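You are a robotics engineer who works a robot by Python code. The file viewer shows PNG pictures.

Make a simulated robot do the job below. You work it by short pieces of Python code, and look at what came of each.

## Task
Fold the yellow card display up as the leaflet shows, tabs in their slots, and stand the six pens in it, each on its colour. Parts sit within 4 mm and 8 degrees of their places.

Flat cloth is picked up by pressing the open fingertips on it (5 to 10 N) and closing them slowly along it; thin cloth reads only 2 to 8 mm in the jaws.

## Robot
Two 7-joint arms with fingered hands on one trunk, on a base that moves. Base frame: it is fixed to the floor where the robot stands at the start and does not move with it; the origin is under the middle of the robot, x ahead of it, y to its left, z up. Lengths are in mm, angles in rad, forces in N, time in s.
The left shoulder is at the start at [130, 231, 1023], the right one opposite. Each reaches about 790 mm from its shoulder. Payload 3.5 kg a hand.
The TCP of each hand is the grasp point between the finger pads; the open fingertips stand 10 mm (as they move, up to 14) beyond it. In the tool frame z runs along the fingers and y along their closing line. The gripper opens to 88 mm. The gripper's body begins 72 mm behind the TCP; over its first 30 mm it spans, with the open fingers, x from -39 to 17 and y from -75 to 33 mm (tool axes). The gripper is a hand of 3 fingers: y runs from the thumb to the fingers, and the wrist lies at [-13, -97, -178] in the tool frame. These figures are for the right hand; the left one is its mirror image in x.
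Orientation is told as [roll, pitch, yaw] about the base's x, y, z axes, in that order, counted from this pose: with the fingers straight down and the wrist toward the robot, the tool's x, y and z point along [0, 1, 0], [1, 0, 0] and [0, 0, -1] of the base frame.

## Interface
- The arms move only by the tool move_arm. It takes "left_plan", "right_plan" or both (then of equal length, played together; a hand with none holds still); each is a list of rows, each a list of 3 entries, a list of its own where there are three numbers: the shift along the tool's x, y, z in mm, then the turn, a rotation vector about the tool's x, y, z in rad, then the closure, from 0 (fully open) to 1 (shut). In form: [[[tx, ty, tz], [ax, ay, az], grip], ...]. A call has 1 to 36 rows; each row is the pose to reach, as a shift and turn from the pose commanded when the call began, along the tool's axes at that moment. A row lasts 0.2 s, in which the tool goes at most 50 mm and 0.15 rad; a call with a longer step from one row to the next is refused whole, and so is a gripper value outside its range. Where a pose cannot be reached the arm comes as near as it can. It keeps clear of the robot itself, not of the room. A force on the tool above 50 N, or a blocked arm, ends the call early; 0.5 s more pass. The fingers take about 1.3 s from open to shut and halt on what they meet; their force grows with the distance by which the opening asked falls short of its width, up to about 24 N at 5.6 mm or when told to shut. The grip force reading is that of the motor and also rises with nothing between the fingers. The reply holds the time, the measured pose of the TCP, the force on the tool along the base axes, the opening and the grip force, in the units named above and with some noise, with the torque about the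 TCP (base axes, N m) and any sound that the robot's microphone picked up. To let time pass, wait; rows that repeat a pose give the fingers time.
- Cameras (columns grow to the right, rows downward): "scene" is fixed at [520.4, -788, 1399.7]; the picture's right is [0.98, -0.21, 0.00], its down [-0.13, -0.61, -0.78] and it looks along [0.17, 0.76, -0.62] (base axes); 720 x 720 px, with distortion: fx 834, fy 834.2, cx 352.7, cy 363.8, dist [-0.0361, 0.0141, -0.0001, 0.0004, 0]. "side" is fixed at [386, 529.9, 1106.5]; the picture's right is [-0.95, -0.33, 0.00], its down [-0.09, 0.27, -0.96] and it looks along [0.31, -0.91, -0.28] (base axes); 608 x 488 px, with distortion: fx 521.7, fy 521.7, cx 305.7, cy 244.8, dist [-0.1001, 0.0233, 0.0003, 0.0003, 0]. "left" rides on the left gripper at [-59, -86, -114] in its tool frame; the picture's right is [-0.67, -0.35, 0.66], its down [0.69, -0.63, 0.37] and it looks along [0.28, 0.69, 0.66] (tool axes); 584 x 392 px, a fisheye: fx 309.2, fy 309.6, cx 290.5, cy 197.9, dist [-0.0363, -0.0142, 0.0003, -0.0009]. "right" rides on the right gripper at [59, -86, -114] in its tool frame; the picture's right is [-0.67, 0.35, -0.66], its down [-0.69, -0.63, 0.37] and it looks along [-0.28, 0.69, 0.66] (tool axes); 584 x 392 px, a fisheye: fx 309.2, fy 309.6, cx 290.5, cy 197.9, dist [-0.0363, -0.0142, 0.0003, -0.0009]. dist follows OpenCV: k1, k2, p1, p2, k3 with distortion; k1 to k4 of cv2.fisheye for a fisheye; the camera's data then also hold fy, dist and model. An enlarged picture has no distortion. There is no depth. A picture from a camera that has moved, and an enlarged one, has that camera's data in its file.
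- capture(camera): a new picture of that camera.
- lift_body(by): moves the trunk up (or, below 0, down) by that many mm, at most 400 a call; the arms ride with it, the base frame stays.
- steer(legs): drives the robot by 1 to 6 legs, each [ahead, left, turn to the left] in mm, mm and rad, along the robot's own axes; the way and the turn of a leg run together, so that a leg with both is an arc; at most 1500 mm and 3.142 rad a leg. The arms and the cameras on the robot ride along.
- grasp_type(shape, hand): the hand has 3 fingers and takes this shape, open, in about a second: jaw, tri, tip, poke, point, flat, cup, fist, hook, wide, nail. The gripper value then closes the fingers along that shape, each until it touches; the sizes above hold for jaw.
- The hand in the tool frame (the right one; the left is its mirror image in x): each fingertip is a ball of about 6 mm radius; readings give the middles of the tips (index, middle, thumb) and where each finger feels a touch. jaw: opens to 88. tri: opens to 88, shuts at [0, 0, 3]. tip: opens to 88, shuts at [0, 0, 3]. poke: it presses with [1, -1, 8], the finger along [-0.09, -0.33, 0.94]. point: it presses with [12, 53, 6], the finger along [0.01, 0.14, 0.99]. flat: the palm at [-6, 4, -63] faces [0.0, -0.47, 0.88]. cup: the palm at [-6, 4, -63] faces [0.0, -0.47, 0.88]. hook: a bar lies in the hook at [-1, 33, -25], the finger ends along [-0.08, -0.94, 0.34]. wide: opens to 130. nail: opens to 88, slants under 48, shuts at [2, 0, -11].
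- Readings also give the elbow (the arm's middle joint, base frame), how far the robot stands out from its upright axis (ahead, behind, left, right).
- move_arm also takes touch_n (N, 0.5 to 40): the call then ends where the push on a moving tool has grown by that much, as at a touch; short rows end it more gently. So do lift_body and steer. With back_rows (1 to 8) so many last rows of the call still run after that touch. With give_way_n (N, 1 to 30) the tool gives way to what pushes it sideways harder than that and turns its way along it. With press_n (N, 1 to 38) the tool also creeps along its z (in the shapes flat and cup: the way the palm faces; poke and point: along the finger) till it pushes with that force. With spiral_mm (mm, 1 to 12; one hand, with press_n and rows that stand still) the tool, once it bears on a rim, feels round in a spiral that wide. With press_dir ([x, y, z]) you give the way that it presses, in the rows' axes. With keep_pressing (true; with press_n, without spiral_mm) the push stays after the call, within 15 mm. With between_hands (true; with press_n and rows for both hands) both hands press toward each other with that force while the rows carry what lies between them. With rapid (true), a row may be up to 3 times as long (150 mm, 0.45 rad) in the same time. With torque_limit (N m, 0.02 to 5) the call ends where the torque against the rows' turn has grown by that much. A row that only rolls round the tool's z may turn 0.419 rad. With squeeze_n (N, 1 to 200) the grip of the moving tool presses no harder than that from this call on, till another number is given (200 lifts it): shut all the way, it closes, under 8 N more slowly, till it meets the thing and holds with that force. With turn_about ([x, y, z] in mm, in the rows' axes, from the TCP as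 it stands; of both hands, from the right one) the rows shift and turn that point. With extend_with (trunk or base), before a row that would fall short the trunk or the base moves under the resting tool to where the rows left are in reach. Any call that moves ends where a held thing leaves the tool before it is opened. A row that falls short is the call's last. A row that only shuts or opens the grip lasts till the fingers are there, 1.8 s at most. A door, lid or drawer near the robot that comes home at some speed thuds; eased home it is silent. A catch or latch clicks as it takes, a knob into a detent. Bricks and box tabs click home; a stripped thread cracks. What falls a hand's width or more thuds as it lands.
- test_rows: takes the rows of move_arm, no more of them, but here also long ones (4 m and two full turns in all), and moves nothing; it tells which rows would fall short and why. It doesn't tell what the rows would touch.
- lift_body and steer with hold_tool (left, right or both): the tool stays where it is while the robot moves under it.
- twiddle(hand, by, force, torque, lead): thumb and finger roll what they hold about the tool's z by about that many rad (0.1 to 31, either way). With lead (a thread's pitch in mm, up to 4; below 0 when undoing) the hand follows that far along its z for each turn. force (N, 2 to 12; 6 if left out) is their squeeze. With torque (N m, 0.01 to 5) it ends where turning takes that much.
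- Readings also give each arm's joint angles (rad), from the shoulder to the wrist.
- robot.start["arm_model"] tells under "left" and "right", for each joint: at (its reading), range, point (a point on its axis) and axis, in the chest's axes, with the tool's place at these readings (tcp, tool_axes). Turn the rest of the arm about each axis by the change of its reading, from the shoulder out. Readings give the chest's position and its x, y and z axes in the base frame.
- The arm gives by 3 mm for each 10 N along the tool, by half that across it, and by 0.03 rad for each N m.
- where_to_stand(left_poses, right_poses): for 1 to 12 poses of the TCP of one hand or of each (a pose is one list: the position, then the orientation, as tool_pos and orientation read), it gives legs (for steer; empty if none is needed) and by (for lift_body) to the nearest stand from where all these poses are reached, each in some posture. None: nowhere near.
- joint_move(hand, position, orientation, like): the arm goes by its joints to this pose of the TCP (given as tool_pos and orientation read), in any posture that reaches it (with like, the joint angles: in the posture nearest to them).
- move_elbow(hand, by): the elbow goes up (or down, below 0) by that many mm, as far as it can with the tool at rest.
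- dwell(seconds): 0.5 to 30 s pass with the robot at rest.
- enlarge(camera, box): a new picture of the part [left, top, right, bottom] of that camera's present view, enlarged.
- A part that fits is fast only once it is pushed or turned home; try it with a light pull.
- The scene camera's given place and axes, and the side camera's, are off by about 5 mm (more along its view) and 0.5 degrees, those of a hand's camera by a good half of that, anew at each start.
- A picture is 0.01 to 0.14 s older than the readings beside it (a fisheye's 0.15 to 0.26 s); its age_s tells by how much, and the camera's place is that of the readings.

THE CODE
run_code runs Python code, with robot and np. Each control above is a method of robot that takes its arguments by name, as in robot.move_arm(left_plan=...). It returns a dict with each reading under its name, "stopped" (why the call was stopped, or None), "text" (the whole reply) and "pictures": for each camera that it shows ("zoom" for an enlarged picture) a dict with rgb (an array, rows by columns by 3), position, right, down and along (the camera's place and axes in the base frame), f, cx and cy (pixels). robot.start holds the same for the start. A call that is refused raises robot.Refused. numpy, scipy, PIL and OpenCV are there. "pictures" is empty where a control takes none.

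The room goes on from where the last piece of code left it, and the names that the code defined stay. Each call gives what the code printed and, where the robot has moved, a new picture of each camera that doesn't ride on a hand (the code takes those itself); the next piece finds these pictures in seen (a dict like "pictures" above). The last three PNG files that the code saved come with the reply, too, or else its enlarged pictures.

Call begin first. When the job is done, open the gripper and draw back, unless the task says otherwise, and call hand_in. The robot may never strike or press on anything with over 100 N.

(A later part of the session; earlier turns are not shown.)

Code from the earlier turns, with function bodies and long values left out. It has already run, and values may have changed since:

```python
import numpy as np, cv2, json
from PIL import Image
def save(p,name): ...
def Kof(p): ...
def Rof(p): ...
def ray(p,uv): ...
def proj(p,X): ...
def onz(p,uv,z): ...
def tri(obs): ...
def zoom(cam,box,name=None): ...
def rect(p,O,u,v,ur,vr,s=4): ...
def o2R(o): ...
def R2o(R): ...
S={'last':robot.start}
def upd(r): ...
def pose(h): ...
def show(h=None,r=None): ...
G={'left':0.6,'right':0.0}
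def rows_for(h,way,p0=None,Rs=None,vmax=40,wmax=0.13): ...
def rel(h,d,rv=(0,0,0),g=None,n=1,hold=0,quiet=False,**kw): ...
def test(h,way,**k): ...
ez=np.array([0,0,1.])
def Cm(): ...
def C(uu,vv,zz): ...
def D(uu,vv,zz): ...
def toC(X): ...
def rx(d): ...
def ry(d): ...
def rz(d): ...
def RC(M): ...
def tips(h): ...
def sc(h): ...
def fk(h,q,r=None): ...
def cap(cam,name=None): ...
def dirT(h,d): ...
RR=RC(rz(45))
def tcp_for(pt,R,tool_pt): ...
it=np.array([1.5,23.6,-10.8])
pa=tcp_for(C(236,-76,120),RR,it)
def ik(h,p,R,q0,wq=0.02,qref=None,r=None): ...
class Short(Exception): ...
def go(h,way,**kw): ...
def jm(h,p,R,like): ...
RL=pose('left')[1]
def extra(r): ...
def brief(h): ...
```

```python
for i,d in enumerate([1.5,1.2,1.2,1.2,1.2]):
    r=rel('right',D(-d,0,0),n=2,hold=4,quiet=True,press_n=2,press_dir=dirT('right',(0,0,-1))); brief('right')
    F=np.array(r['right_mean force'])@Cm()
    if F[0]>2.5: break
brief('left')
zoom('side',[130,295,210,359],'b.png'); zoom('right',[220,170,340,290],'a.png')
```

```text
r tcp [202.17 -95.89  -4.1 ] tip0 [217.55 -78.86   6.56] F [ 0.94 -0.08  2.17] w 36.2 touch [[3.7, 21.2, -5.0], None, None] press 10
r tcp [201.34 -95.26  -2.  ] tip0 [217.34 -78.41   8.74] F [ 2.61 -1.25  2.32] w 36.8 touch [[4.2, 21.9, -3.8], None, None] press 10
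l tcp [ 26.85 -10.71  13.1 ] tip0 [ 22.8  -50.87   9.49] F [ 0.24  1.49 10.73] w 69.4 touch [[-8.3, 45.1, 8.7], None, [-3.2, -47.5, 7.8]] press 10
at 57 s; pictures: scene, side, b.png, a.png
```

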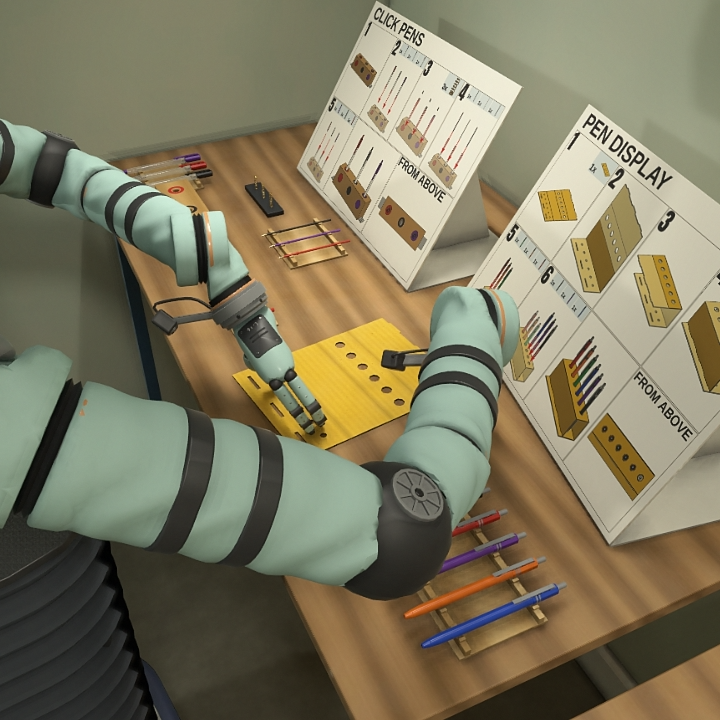

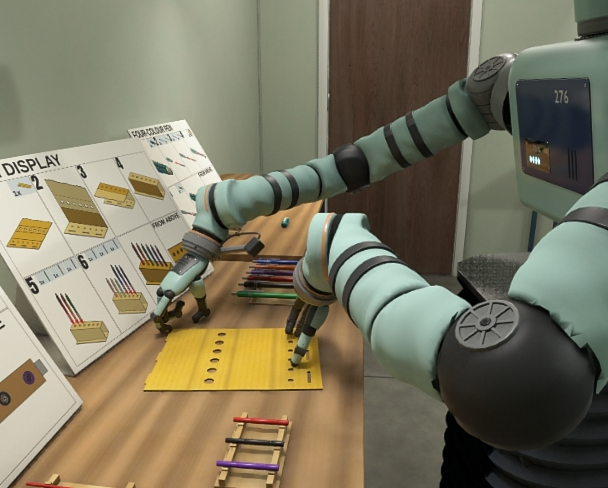

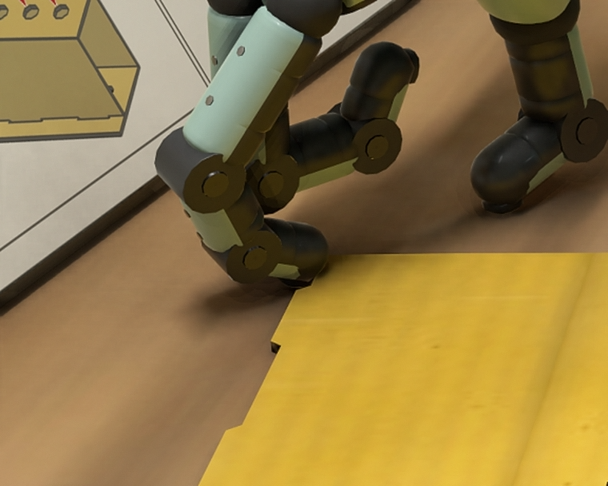

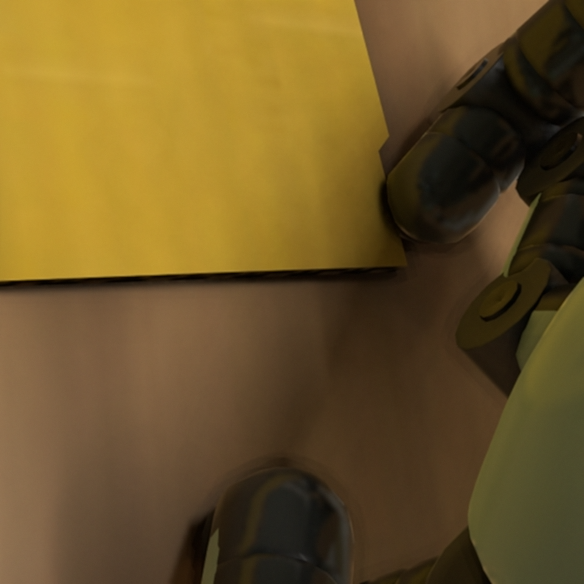

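```python
r=rel('right',D(-0.7,0,15),n=6,hold=1,quiet=True,press_n=2.5,press_dir=dirT('right',D(-1,0,0))); brief('right'); brief('left')
zoom('side',[120,275,240,371],'b.png'); zoom('right',[220,170,340,290],'a.png')
```

```text
r tcp [200.42 -94.28  12.5 ] tip0 [216.13 -76.98  24.12] F [ 1.75 -1.61 -0.1 ] w 35.9 touch [[3.7, 20.5, -5.3], None, None] press 10
l tcp [ 26.65 -10.95  13.5 ] tip0 [ 22.58 -51.55   8.97] F [-1.98  1.27  9.7 ] w 68.6 touch [[-9.1, 43.7, 9.0], None, [-4.3, -44.7, 8.8]] press 10
at 59 s; pictures: scene, side, b.png, a.png
```

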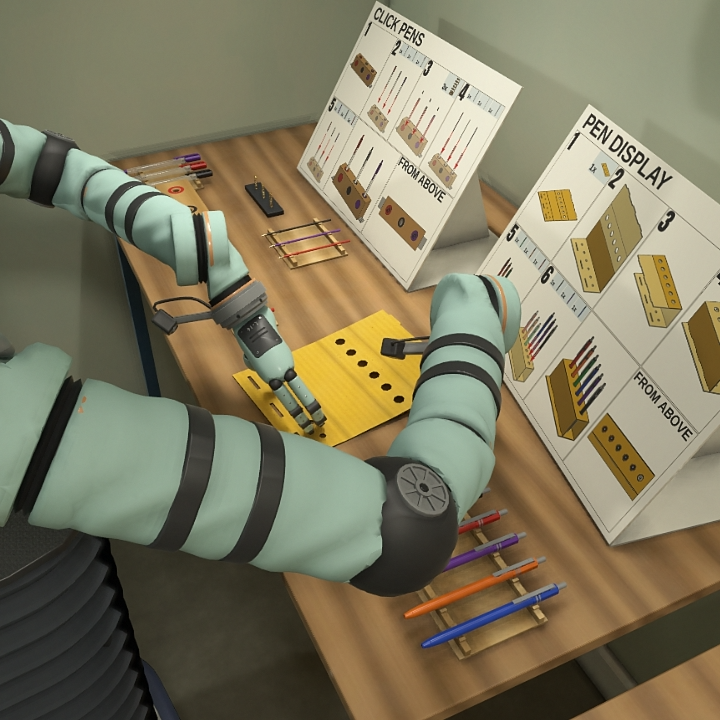

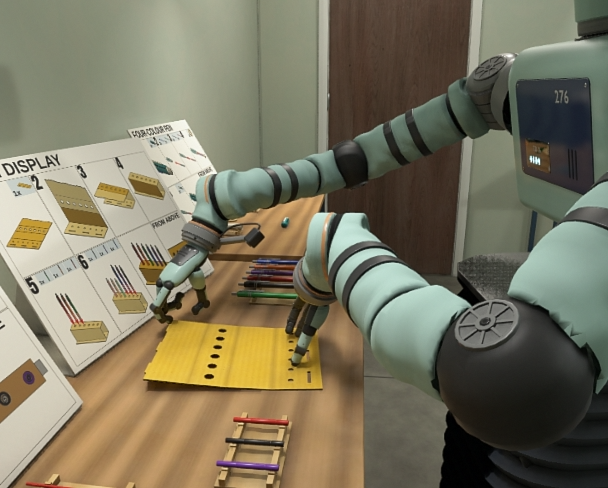

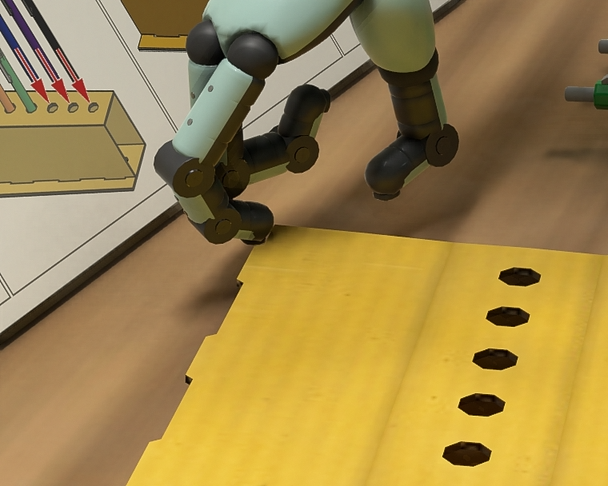

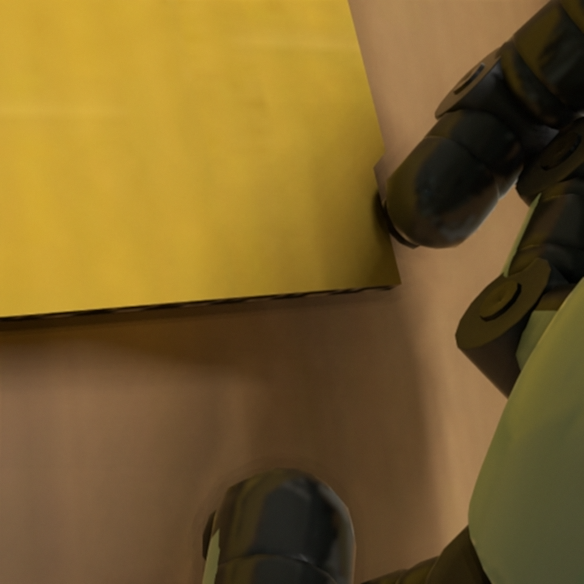

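```python
def profile(name='p.png',vv=85,ur=(-40,240),zr=(-10,180),s=3,cam='side'):
    pts=np.array([C(a,vv,b) for a in ur for b in zr]); base=robot.start['pictures'][cam] if cam in('side','scene') else cap(cam)
    uv=proj(base,pts); h_,w_=base['rgb'].shape[:2]
    box=[max(0,uv[:,0].min()),max(0,uv[:,1].min()),min(w_,uv[:,0].max()),min(h_,uv[:,1].max())]
    p=zoom(cam,box)
    im=rect(p,C(0,vv,0),D(1,0,0),ez,ur,zr,s=s)
    if name: Image.fromarray(im).save(name)
    return im
def arc_step(dth,F=2.0,n=6,hinge=(62,2)):
    t=tips('right')[0]; a=np.array([t[0]-1-hinge[0],t[2]-6-hinge[1]]); L=np.linalg.norm(a); th=np.arctan2(a[1],a[0])
    p0,Rs=pose('right'); rows=[]
    for i in range(1,n+1):
        t2=th+np.radians(dth)*i/n; d=L*np.array([np.cos(t2),np.sin(t2)])-a
        rows.append([(Rs.T@D(d[0],0,d[1])).tolist(),[0,0,0],G['right']])
    rows.append(rows[-1]); tm=th+np.radians(dth)/2
    r=upd(robot.move_arm(right_plan=rows,press_n=F,press_dir=dirT('right',D(-np.cos(tm),0,-np.sin(tm))))); extra(r)
    t=tips('right')[0]; a=np.array([t[0]-1-hinge[0],t[2]-6-hinge[1]]); print('L',np.linalg.norm(a),'th',np.degrees(np.arctan2(a[1],a[0]))); brief('right')
arc_step(8); arc_step(8)
profile('p.png'); zoom('right',[220,170,340,290],'a.png')
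```

```text
L 151.26655733800288 th 13.11190639164615
r tcp [194.42 -94.08  32.5 ] tip0 [210.32 -77.39  42.32] F [-0.35 -0.08 -0.3 ] w 35.9 touch None press 10
L 148.00548209747032 th 21.507391854076552
r tcp [184.77 -95.94  52.4 ] tip0 [200.7  -79.3   62.26] F [ 0.21 -0.29 -0.6 ] w 35.9 touch None press 10
at 63 s; pictures: scene, side, p.png, a.png
```

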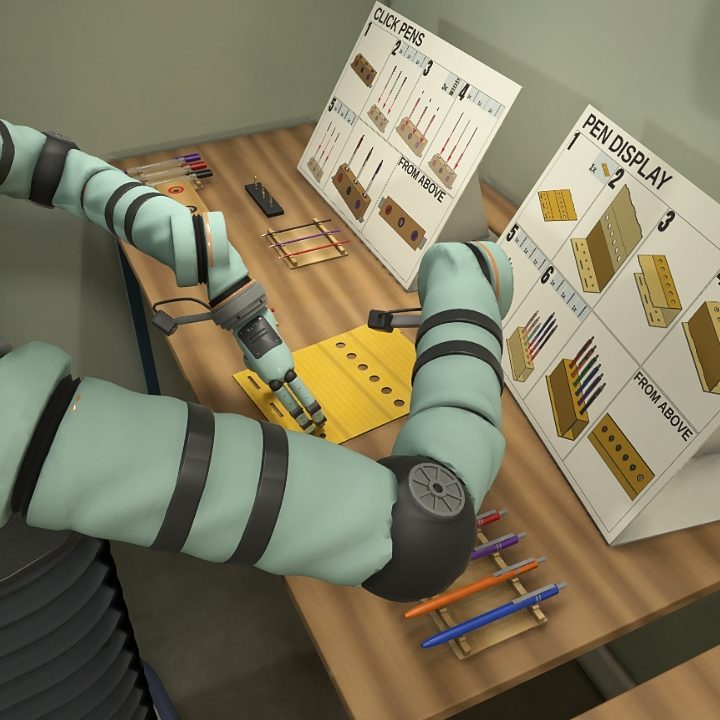

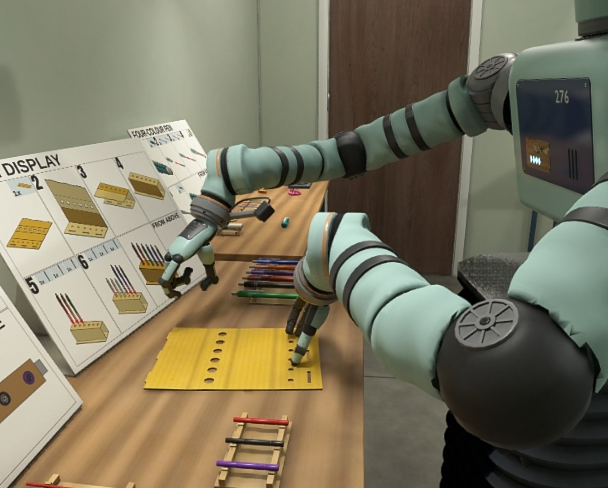

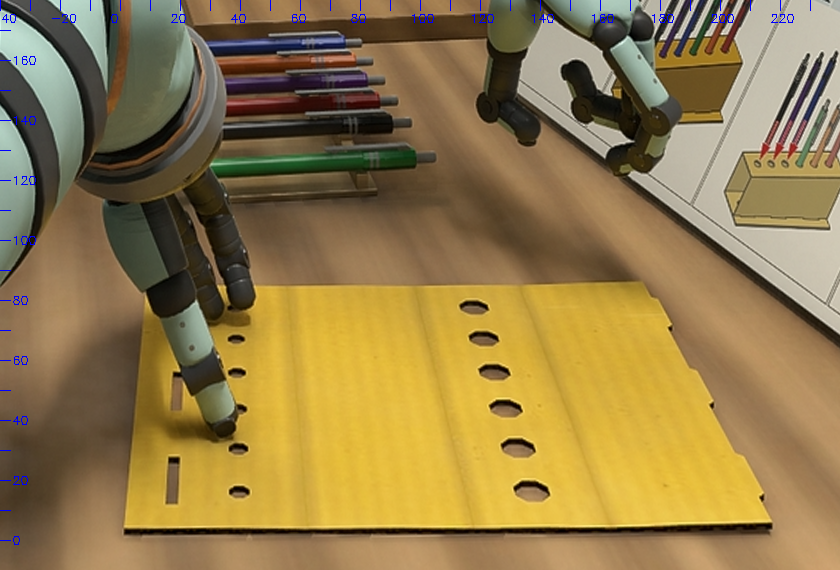

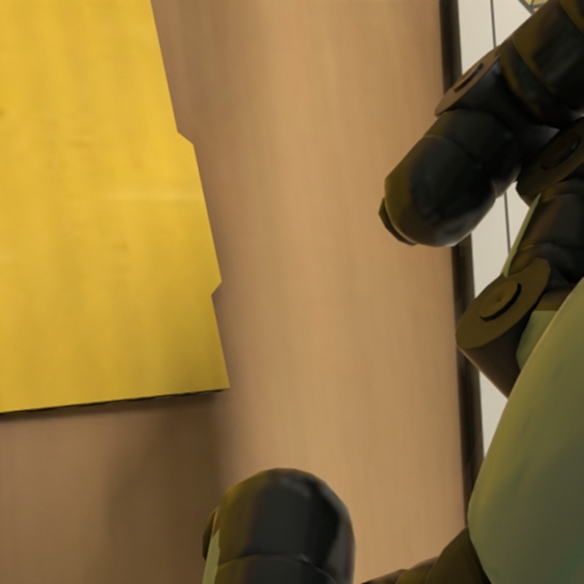

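```python
def Fm(h): 
    r=S['last']; return np.array(r.get(h+'_mean force',r[h+'_contact_force']))@Cm()
go('right',[(C(210,-95,30),RR,0.6),(C(210,-95,3),RR,0.6)],vmax=15,quiet=True); brief('right')
r=rel('right',(0,0,-10),n=10,touch_n=1.5,quiet=True); brief('right')
r=rel('right',(0,0,0),n=4,press_n=1.5,press_dir=dirT('right',(0,0,-1)),quiet=True); brief('right')
r=rel('right',D(-6,0,0),n=3,hold=3,quiet=True,press_n=1.5,press_dir=dirT('right',(0,0,-1))); brief('right')
for i in range(7):
    r=rel('right',D(-1.0,0,0),n=1,hold=4,quiet=True,press_n=1.5,press_dir=dirT('right',(0,0,-1))); brief('right')
    if Fm('right')[0]>3.5: break
zoom('side',[120,275,240,371],'b.png'); zoom('right',[220,170,340,290],'a.png')
```

```text
r tcp [208.41 -94.9    2.5 ] tip0 [224.36 -78.12  12.08] F [-0.1  -1.14  0.  ] w 35.9 touch None press 10
  > stopped in row 8 (right hand): the force on the tool changed by as much as was asked; the commanded pose now lies on the row's line, as far along as the tool got
r tcp [210.27 -94.2   -2.1 ] tip0 [226.7  -77.18   8.58] F [0.05 0.41 0.7 ] w 36.1 touch [[4.0, 21.5, -4.7], None, None] press 10
r tcp [210.3  -94.11  -2.1 ] tip0 [226.73 -77.09   8.58] F [ 0.18 -0.    1.49] w 36.1 touch [[4.5, 21.2, -3.5], None, None] press 10
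r tcp [204.13 -94.91  -3.4 ] tip0 [220.57 -77.9    7.28] F [-0.03  0.06  1.19] w 36.1 touch [[4.3, 20.8, -3.9], None, None] press 10
r tcp [203.02 -94.18  -4.8 ] tip0 [218.52 -77.5    6.79] F [0.14 0.02 1.23] w 35.6 touch [[4.5, 20.0, -4.1], None, None] press 10
r tcp [202.11 -94.91  -1.7 ] tip0 [218.52 -77.17   7.78] F [ 0.58 -0.49  2.1 ] w 35.5 touch [[3.9, 20.5, -4.1], None, None] press 10
r tcp [200.71 -94.07  -3.1 ] tip0 [217.43 -76.49   8.18] F [0.44 0.12 0.65] w 36.5 touch [[3.9, 20.7, -8.0], None, None] press 10
r tcp [200.23 -94.21  -3.2 ] tip0 [216.94 -76.64   8.13] F [0.92 0.02 2.7 ] w 35.8 touch [[3.7, 21.0, -4.6], None, None] press 10
r tcp [198.49 -94.31  -3.  ] tip0 [214.16 -76.03   7.18] F [ 2.78 -0.73  1.92] w 36.5 touch [[2.9, 22.2, -4.4], None, None] press 10
r tcp [198.64 -95.65  -3.8 ] tip0 [214.32 -77.35   6.34] F [ 3.62 -0.34  1.2 ] w 36.4 touch [[3.0, 21.5, -5.1], None, None] press 10
at 77 s; pictures: scene, side, b.png, a.png
```

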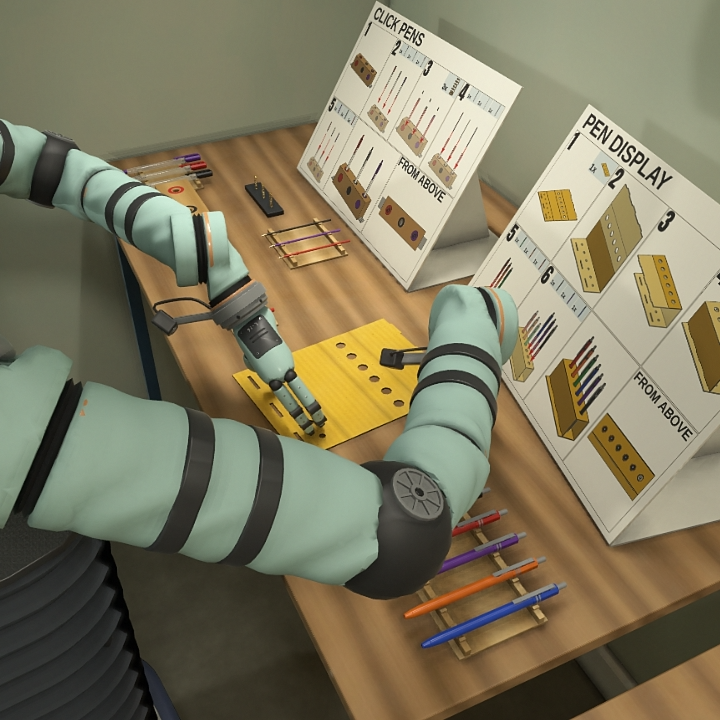

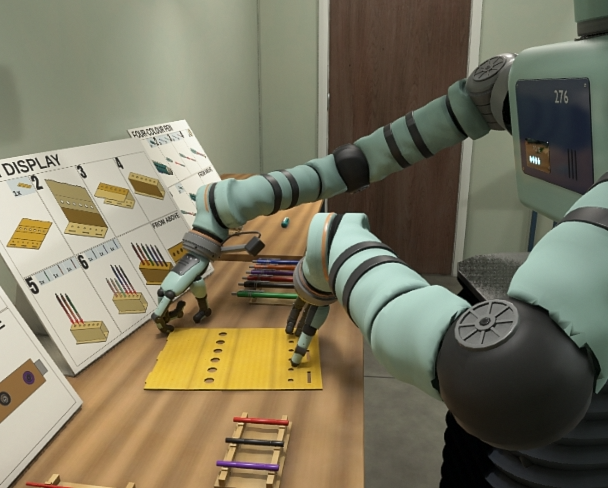

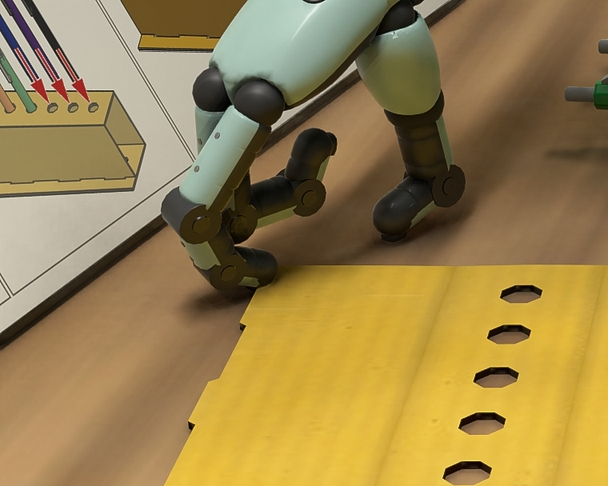

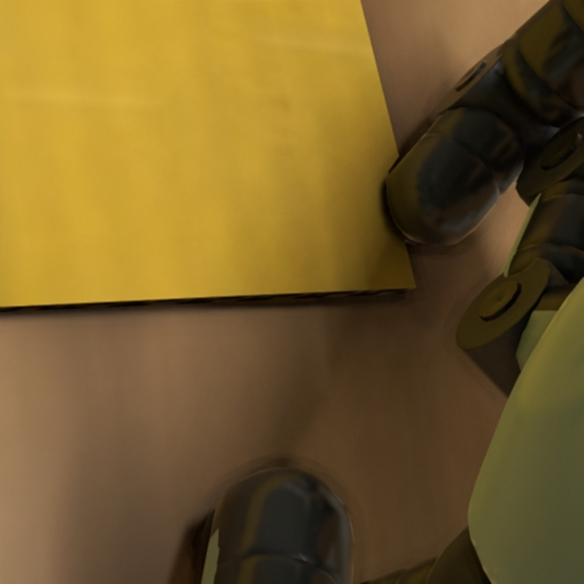

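```python
def lift_steps(N,dz=7,Ft=3.0):
    for i in range(N):
        t=tips('right')[0]; a=np.array([t[0]-1-58,t[2]-6-2]); L=np.linalg.norm(a); th=np.arctan2(a[1],a[0]); F=Fm('right')
        Fr=F[0]*np.cos(th)+F[2]*np.sin(th); dr=np.clip((Fr-Ft)*0.5,-1.5,0.3)-0.3
        t2=th+dz/L; d=(L+dr)*np.array([np.cos(t2),np.sin(t2)])-a
        rel('right',D(d[0],0,d[1]),n=3,hold=3,quiet=True); print('L %.1f th %.1f Fr %.2f Ft %.2f dr %.1f'%(L,np.degrees(th),Fr,-F[0]*np.sin(th)+F[2]*np.cos(th),dr),end=' '); brief('right')
        if S['last'].get('right_touch') is None and np.linalg.norm(Fm('right'))<0.4: print('lost'); break
lift_steps(5)
profile('p.png'); zoom('right',[220,170,340,290],'a.png')
```

```text
L 155.3 th -0.6 Fr 3.60 Ft 1.24 dr 0.0 r tcp [198.27 -94.34   2.9 ] tip0 [214.31 -76.82  13.53] F [ 2.2  -0.84 -0.2 ] w 35.5 touch [[4.2, 21.0, -6.3], None, None] press 10
L 155.4 th 2.0 Fr 2.19 Ft -0.28 dr -0.7 r tcp [197.64 -95.17  11.7 ] tip0 [214.49 -78.19  21.75] F [ 2.62 -1.54 -0.2 ] w 36.3 touch [[3.6, 22.0, -5.8], None, None] press 10
L 156.1 th 5.1 Fr 2.59 Ft -0.43 dr -0.5 r tcp [195.78 -94.16  17.6 ] tip0 [211.88 -76.99  28.53] F [ 3.96 -0.64  0.13] w 36.7 touch [[3.2, 21.4, -6.0], None, None] press 10
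L 154.3 th 7.6 Fr 3.94 Ft -0.40 dr 0.0 r tcp [195.06 -94.64  25.1 ] tip0 [211.17 -77.47  36.03] F [ 4.08 -1.31  0.56] w 36.3 touch [[3.3, 21.8, -6.0], None, None] press 10
L 154.7 th 10.4 Fr 4.11 Ft -0.19 dr 0.0 r tcp [193.25 -94.07  31.7 ] tip0 [208.5  -77.18  42.63] F [ 3.41 -1.51  0.31] w 35.7 touch [[4.0, 20.7, -5.7], None, None] press 10
at 85 s; pictures: scene, side, p.png, a.png
```

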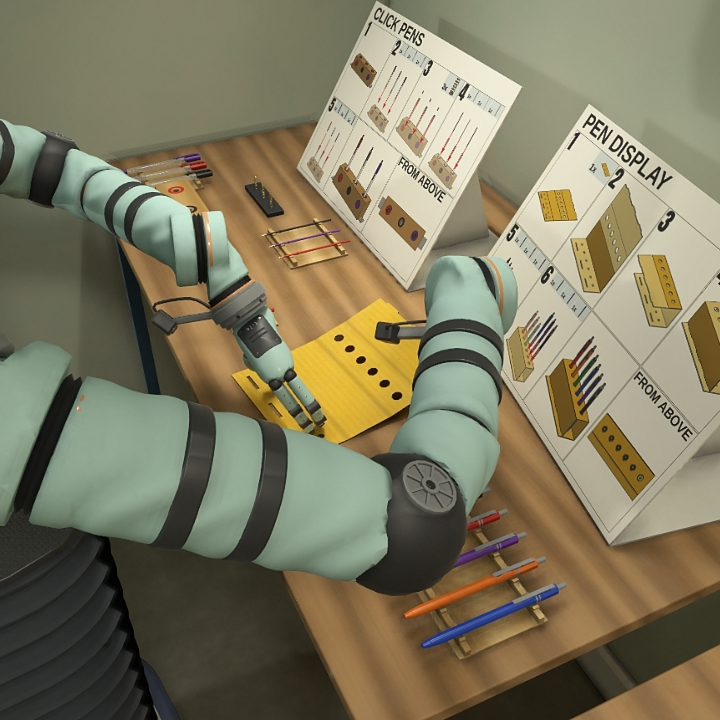

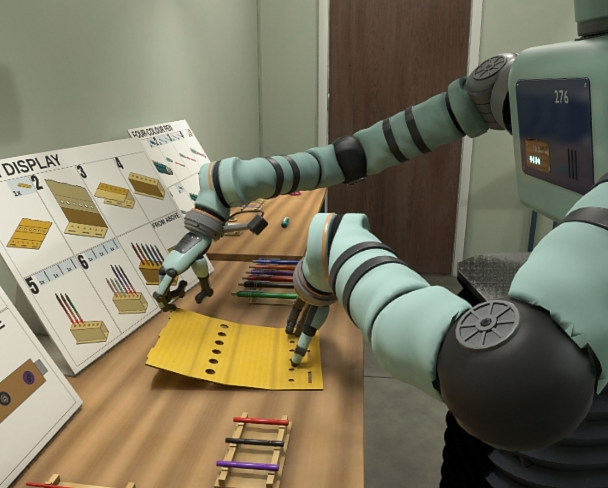

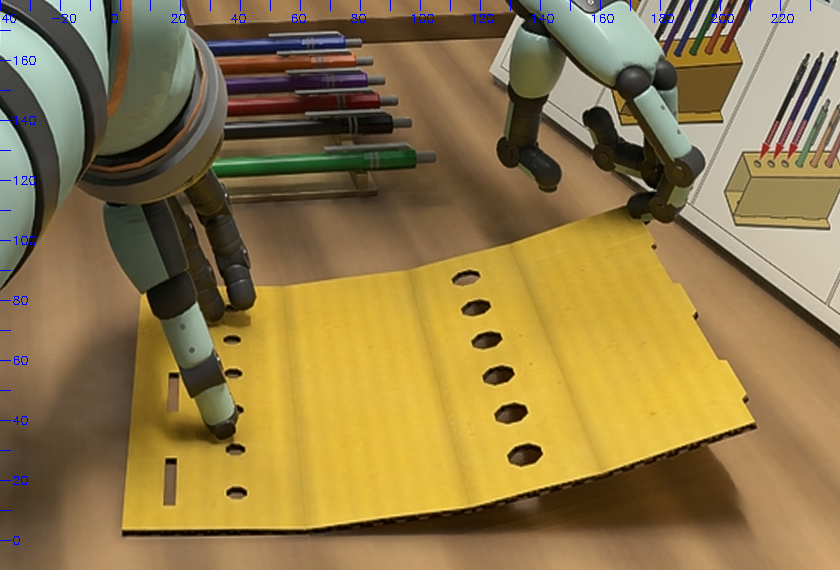

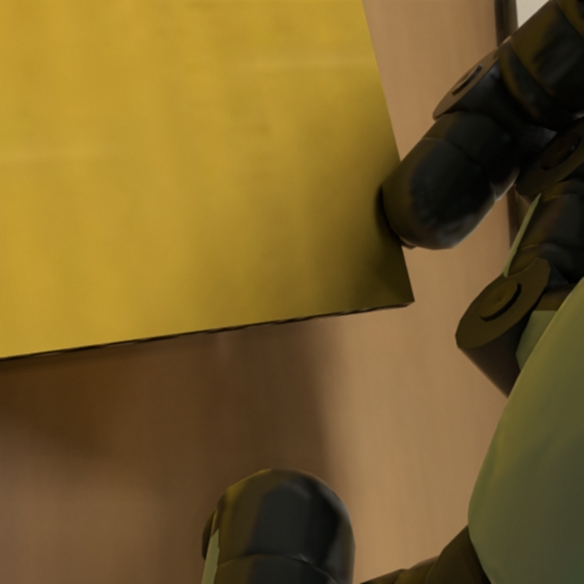

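```python
lift_steps(5,dz=8,Ft=2.5)
profile('p.png'); zoom('right',[220,170,340,290],'a.png')
```

```text
L 153.5 th 13.0 Fr 3.39 Ft -0.47 dr 0.0 r tcp [191.61 -95.6   39.5 ] tip0 [206.85 -78.69  50.43] F [ 1.36 -0.38 -0.2 ] w 35.9 touch [[5.0, 20.4, -6.2], None, None] press 10
L 153.8 th 16.0 Fr 1.26 Ft -0.57 dr -0.9 r tcp [187.69 -93.82  45.3 ] tip0 [203.69 -75.68  56.21] F [ 2.52 -1.03  0.28] w 36.3 touch [[3.6, 21.3, -6.1], None, None] press 10
L 152.5 th 18.4 Fr 2.48 Ft -0.53 dr -0.3 r tcp [184.31 -93.43  55.2 ] tip0 [200.34 -75.31  65.01] F [ 3.16 -2.49  0.88] w 36.0 touch [[3.9, 21.9, -6.6], None, None] press 10
L 152.4 th 22.0 Fr 3.26 Ft -0.37 dr 0.0 r tcp [182.35 -94.41  60.9 ] tip0 [197.87 -77.77  72.03] F [ 2.8  -0.76  0.69] w 35.9 touch [[3.8, 21.6, -7.1], None, None] press 10
L 152.9 th 24.8 Fr 2.83 Ft -0.55 dr -0.1 r tcp [177.02 -92.96  67.4 ] tip0 [193.75 -74.99  78.33] F [ 2.2  -1.04  0.17] w 36.1 touch [[4.2, 22.7, -6.8], None, None] press 10
at 92 s; pictures: scene, side, p.png, a.png
```

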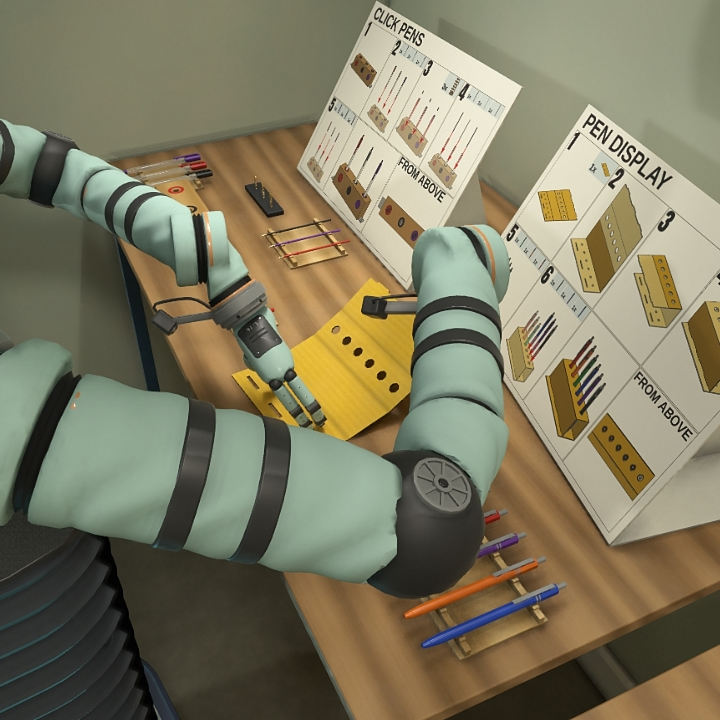

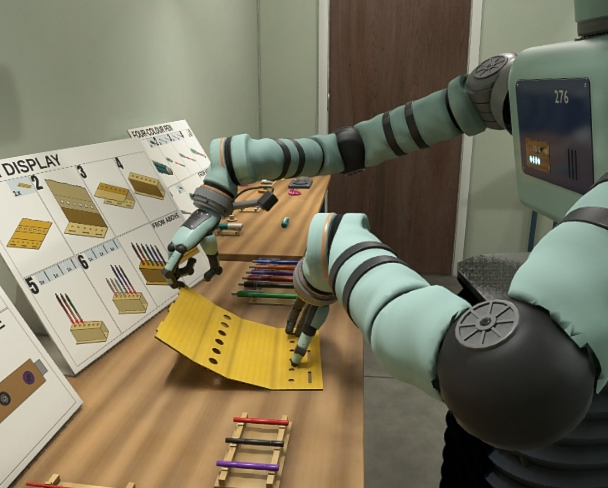

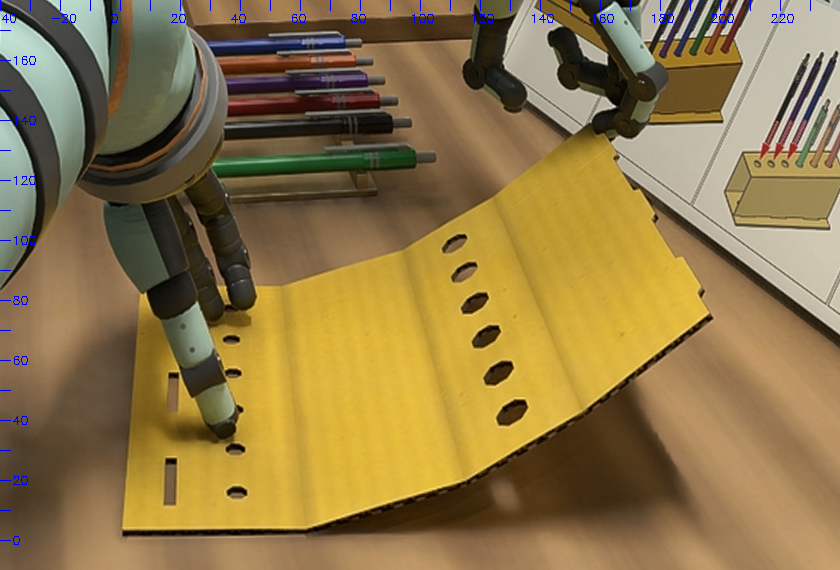

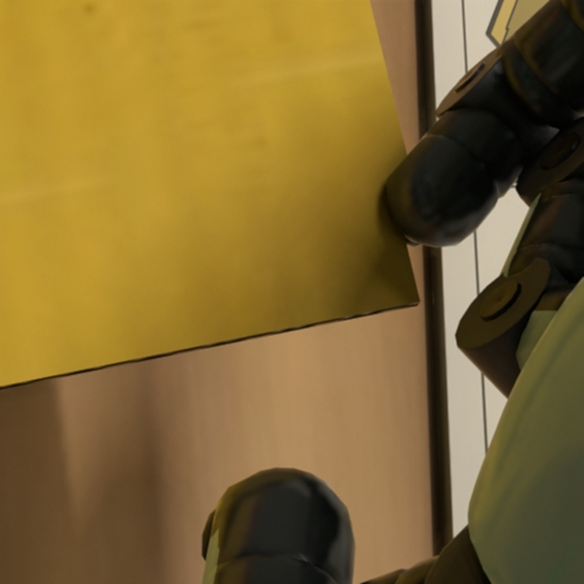

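```python
lift_steps(6,dz=9,Ft=2.0)
profile('p.png'); zoom('right',[200,150,360,310],'a.png')
```

```text
L 152.0 th 27.6 Fr 2.03 Ft -0.87 dr -0.3 r tcp [172.63 -93.57  74.9 ] tip0 [189.14 -75.81  84.93] F [ 2.5  -0.91  0.59] w 36.1 touch [[3.8, 22.2, -6.0], None, None] press 10
L 151.2 th 30.6 Fr 2.45 Ft -0.76 dr -0.1 r tcp [168.45 -93.94  83.3 ] tip0 [184.24 -77.72  92.41] F [ 1.79 -0.08  0.25] w 35.9 touch [[4.4, 20.5, -5.9], None, None] press 10
L 151.0 th 34.0 Fr 1.62 Ft -0.79 dr -0.5 r tcp [162.68 -94.25  90.3 ] tip0 [178.46 -78.03  99.41] F [ 1.99 -0.35  0.84] w 36.0 touch [[3.8, 21.4, -6.4], None, None] press 10
L 150.4 th 37.4 Fr 2.09 Ft -0.54 dr -0.3 r tcp [157.58 -94.18  97.  ] tip0 [173.44 -76.18 106.71] F [1.6  0.39 0.81] w 36.1 touch [[3.4, 22.0, -5.4], None, None] press 10
L 151.1 th 40.8 Fr 1.74 Ft -0.43 dr -0.4 r tcp [150.43 -93.34 104.4 ] tip0 [166.79 -75.97 115.91] F [ 1.24 -0.2  -0.08] w 36.2 touch [[3.5, 21.3, -7.0], None, None] press 10
L 152.5 th 45.0 Fr 0.82 Ft -0.93 dr -0.9 r tcp [141.72 -94.69 109.2 ] tip0 [157.37 -76.77 119.71] F [ 2.25 -0.42  1.53] w 36.3 touch [[2.5, 22.1, -5.3], None, None] press 10
at 102 s; pictures: scene, side, p.png, a.png
```

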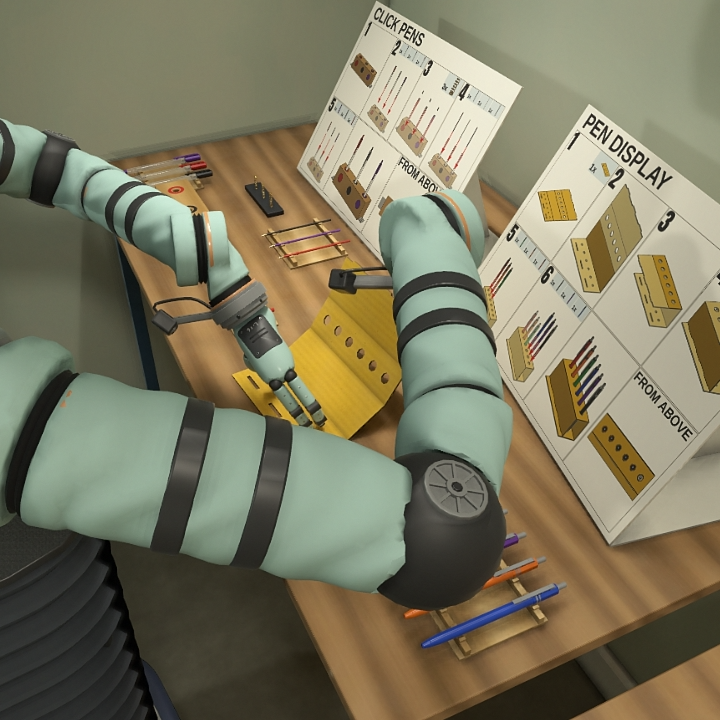

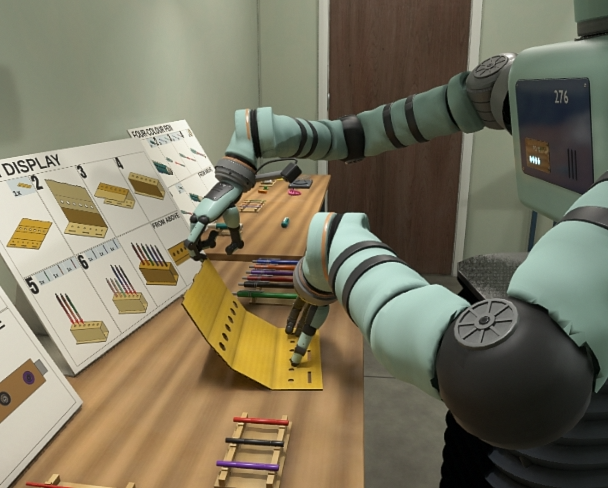

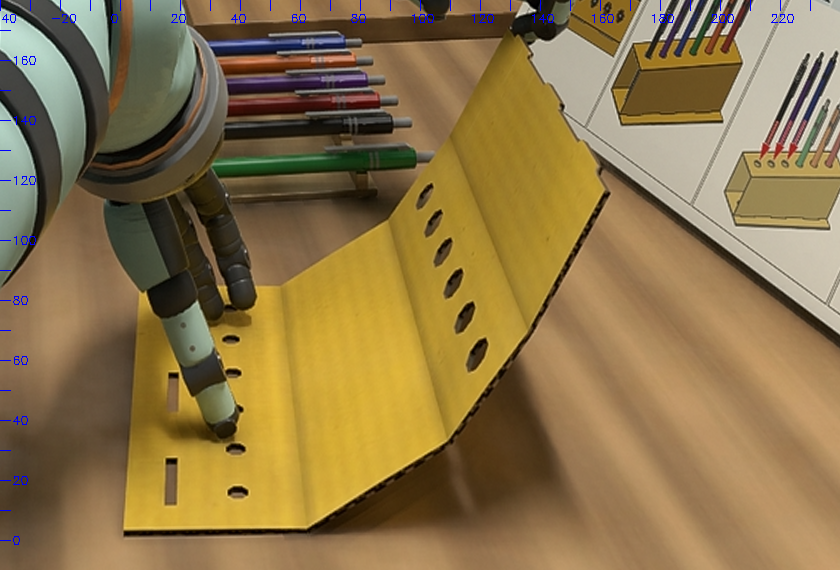

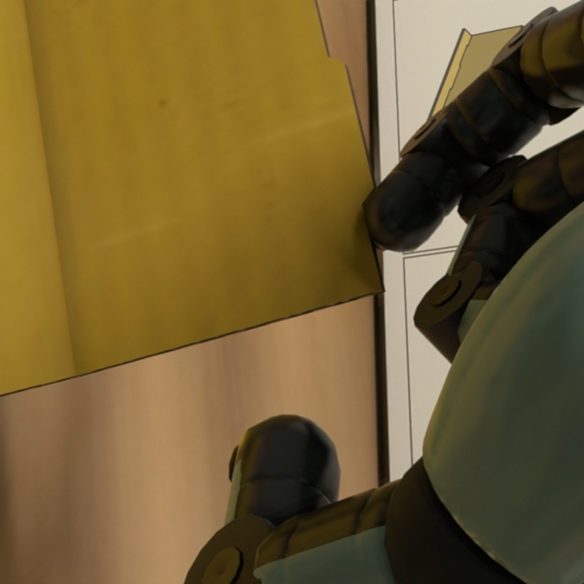

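```python
lift_steps(9,dz=10,Ft=1.6)
profile('p.png'); zoom('right',[200,150,360,310],'a.png')
```

```text
L 148.8 th 48.6 Fr 2.63 Ft -0.67 dr 0.0 r tcp [134.83 -94.27 115.2 ] tip0 [151.33 -76.49 126.  ] F [1.85 0.62 0.76] w 36.0 touch [[2.8, 22.0, -6.0], None, None] press 10
L 149.8 th 52.0 Fr 1.74 Ft -0.99 dr -0.2 r tcp [126.31 -94.53 121.3 ] tip0 [141.04 -76.81 131.81] F [1.32 0.25 0.59] w 36.0 touch [[2.9, 21.7, -5.8], None, None] press 10
L 148.5 th 56.5 Fr 1.22 Ft -0.77 dr -0.5 r tcp [118.99 -95.01 125.  ] tip0 [135.28 -76.88 135.91] F [1.14 0.37 0.44] w 36.9 touch [[4.0, 21.0, -5.7], None, None] press 10
L 148.9 th 59.2 Fr 0.96 Ft -0.75 dr -0.6 r tcp [109.09 -93.79 129.5 ] tip0 [124.19 -76.15 141.31] F [0.96 0.34 0.78] w 36.7 touch [[4.5, 20.9, -6.3], None, None] press 10
L 148.4 th 63.9 Fr 1.12 Ft -0.52 dr -0.5 r tcp [100.23 -93.81 133.7 ] tip0 [116.38 -76.39 142.81] F [ 0.8  -0.44  1.41] w 35.8 touch [[2.7, 21.4, -6.2], None, None] press 10
L 146.5 th 66.9 Fr 1.61 Ft -0.18 dr -0.3 r tcp [ 90.26 -93.95 136.  ] tip0 [106.4  -76.53 145.11] F [0.92 0.14 0.76] w 35.8 touch [[2.5, 21.3, -5.8], None, None] press 10
L 145.1 th 70.9 Fr 1.02 Ft -0.62 dr -0.6 r tcp [ 79.94 -95.03 138.6 ] tip0 [ 95.66 -78.59 149.41] F [0.24 0.07 0.46] w 36.2 touch [[4.0, 20.0, -5.4], None, None] press 10
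L 146.1 th 75.5 Fr 0.51 Ft -0.12 dr -0.8 r tcp [ 70.94 -95.43 139.7 ] tip0 [ 88.57 -77.5  150.3 ] F [0.82 0.48 1.03] w 37.1 touch [[3.7, 20.9, -7.1], None, None] press 10
L 145.3 th 78.3 Fr 1.17 Ft -0.59 dr -0.5 r tcp [ 60.76 -95.28 141.3 ] tip0 [ 76.14 -78.2  153.01] F [0.84 0.39 0.68] w 35.9 touch [[4.7, 20.0, -6.7], None, None] press 10
at 116 s; pictures: scene, side, p.png, a.png
```

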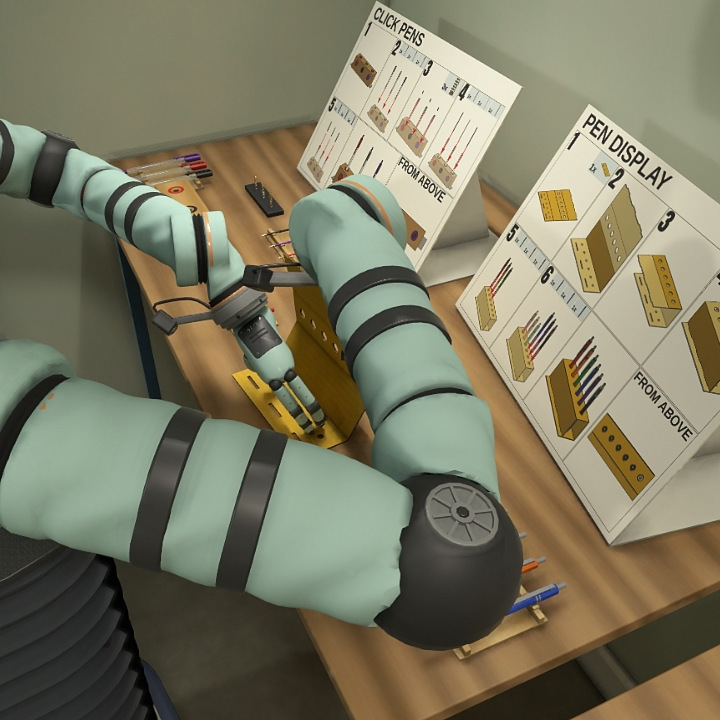

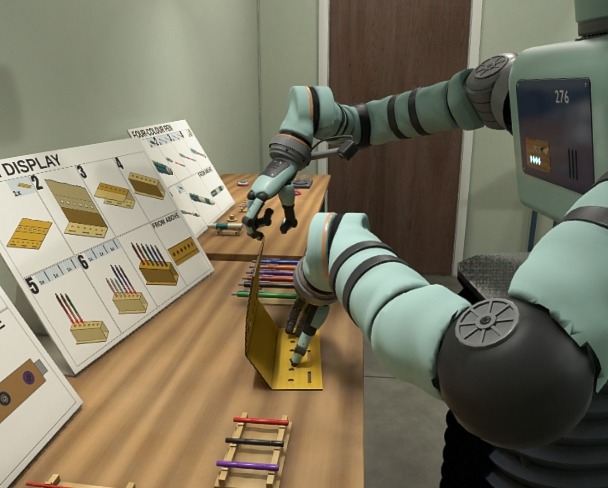

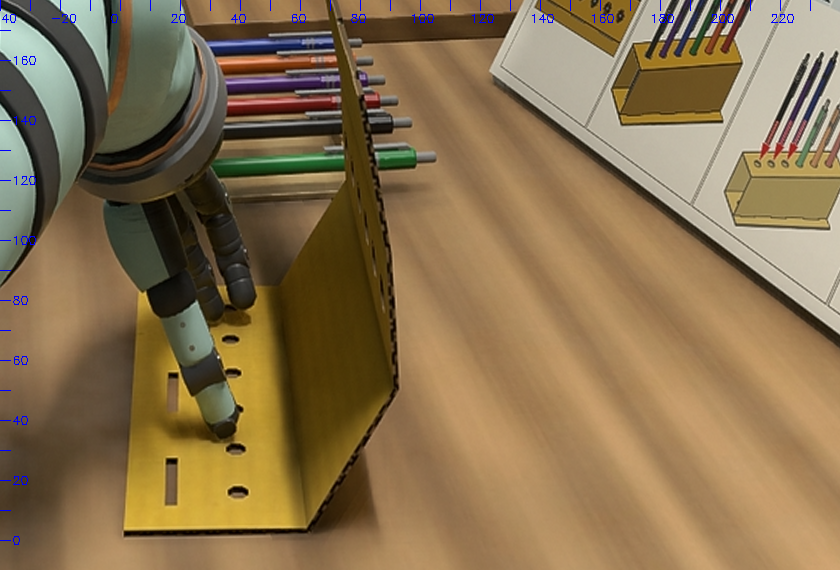

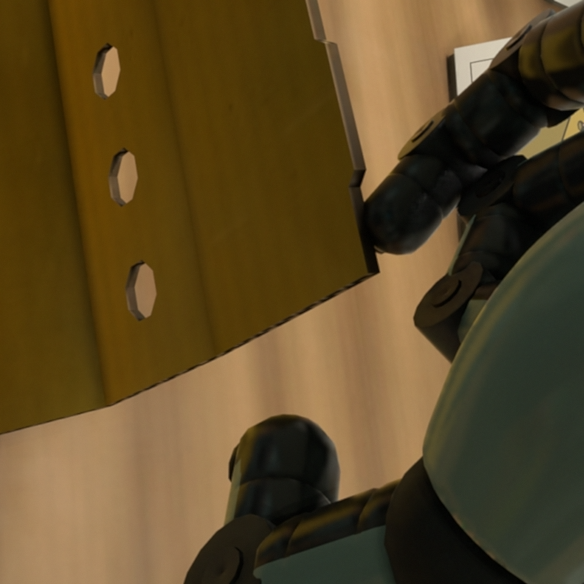

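```python
for k in range(4):
    t=tips('right')[0]; a=np.array([t[0]-1-58,t[2]-6-2]); L=np.linalg.norm(a); th=np.arctan2(a[1],a[0])
    t2=th-np.radians(7); d=(L+0.5)*np.array([np.cos(t2),np.sin(t2)])-a
    rel('right',D(d[0],0,d[1]),n=3,hold=3,quiet=True); print('th',np.degrees(t2),end=' '); brief('right')
profile('p.png')
```

```text
th 76.25992298612148 r tcp [ 78.27 -94.94 138.6 ] tip0 [ 93.91 -77.44 149.01] F [ 0.36 -0.08  0.32] w 37.0 touch [[3.1, 21.1, -10.2], None, None] press 10
th 69.09300134757753 r tcp [ 95.55 -95.81 132.7 ] tip0 [112.11 -78.23 142.7 ] F [ 0.47 -0.03  0.13] w 36.3 touch [[5.3, 20.1, -9.9], None, None] press 10
th 61.48206984635905 r tcp [112.45 -94.5  125.8 ] tip0 [128.81 -77.01 135.71] F [ 0.15 -0.19  0.02] w 36.6 touch [[5.2, 20.0, -12.6], None, None] press 10
th 54.33607864269292 r tcp [127.47 -93.99 116.2 ] tip0 [143.83 -76.5  126.11] F [0.27 0.09 0.06] w 36.6 touch None press 10
at 122 s; pictures: scene, side, p.png
```

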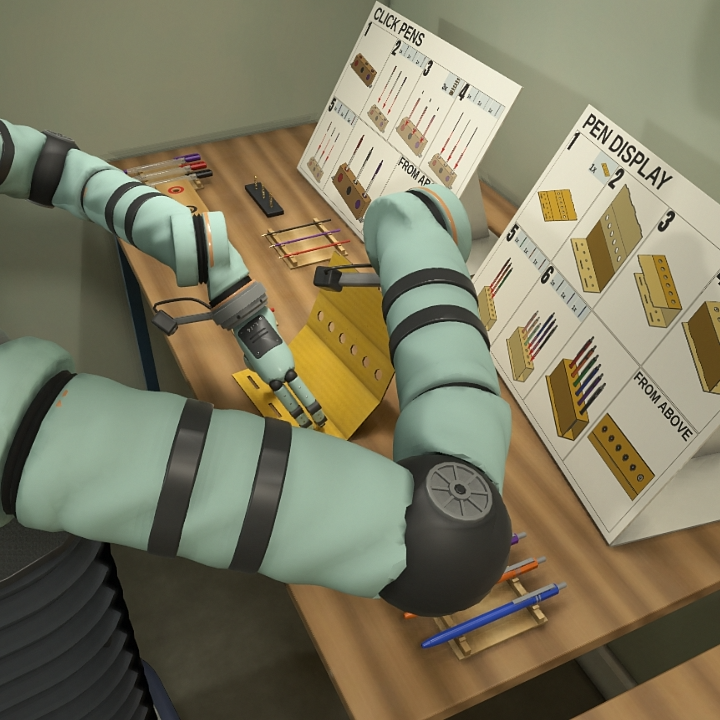

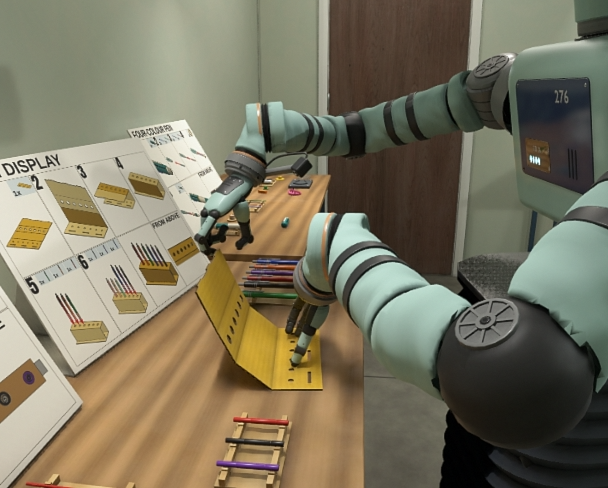

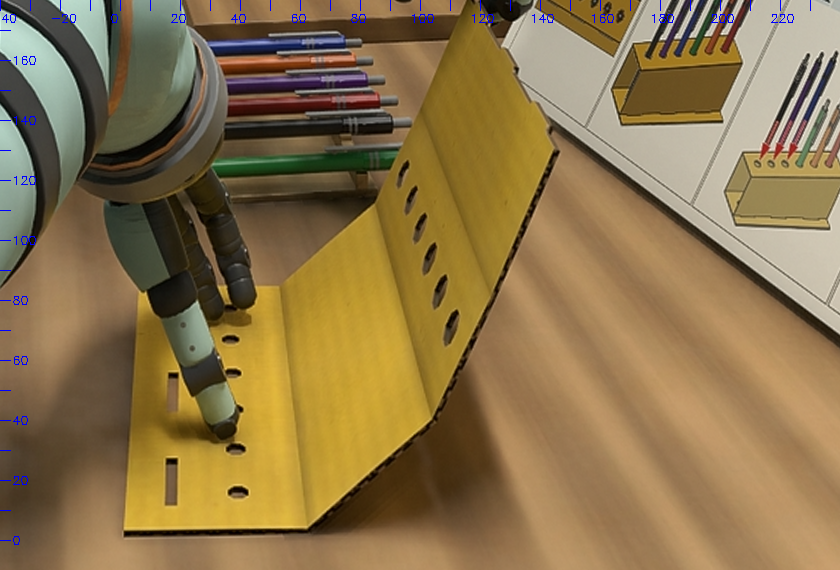

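```python
rel('right',D(14,0,-8),n=3,hold=2,quiet=True); brief('right')
r=upd(robot.dwell(seconds=3))
profile('p.png'); zoom('right',[150,100,400,350],'a.png')
```

```text
r tcp [140.97 -94.41 111.  ] tip0 [157.32 -76.92 120.91] F [ 0.25  0.   -0.04] w 36.6 touch None press 10
at 126 s; pictures: scene, side, p.png, a.png
```

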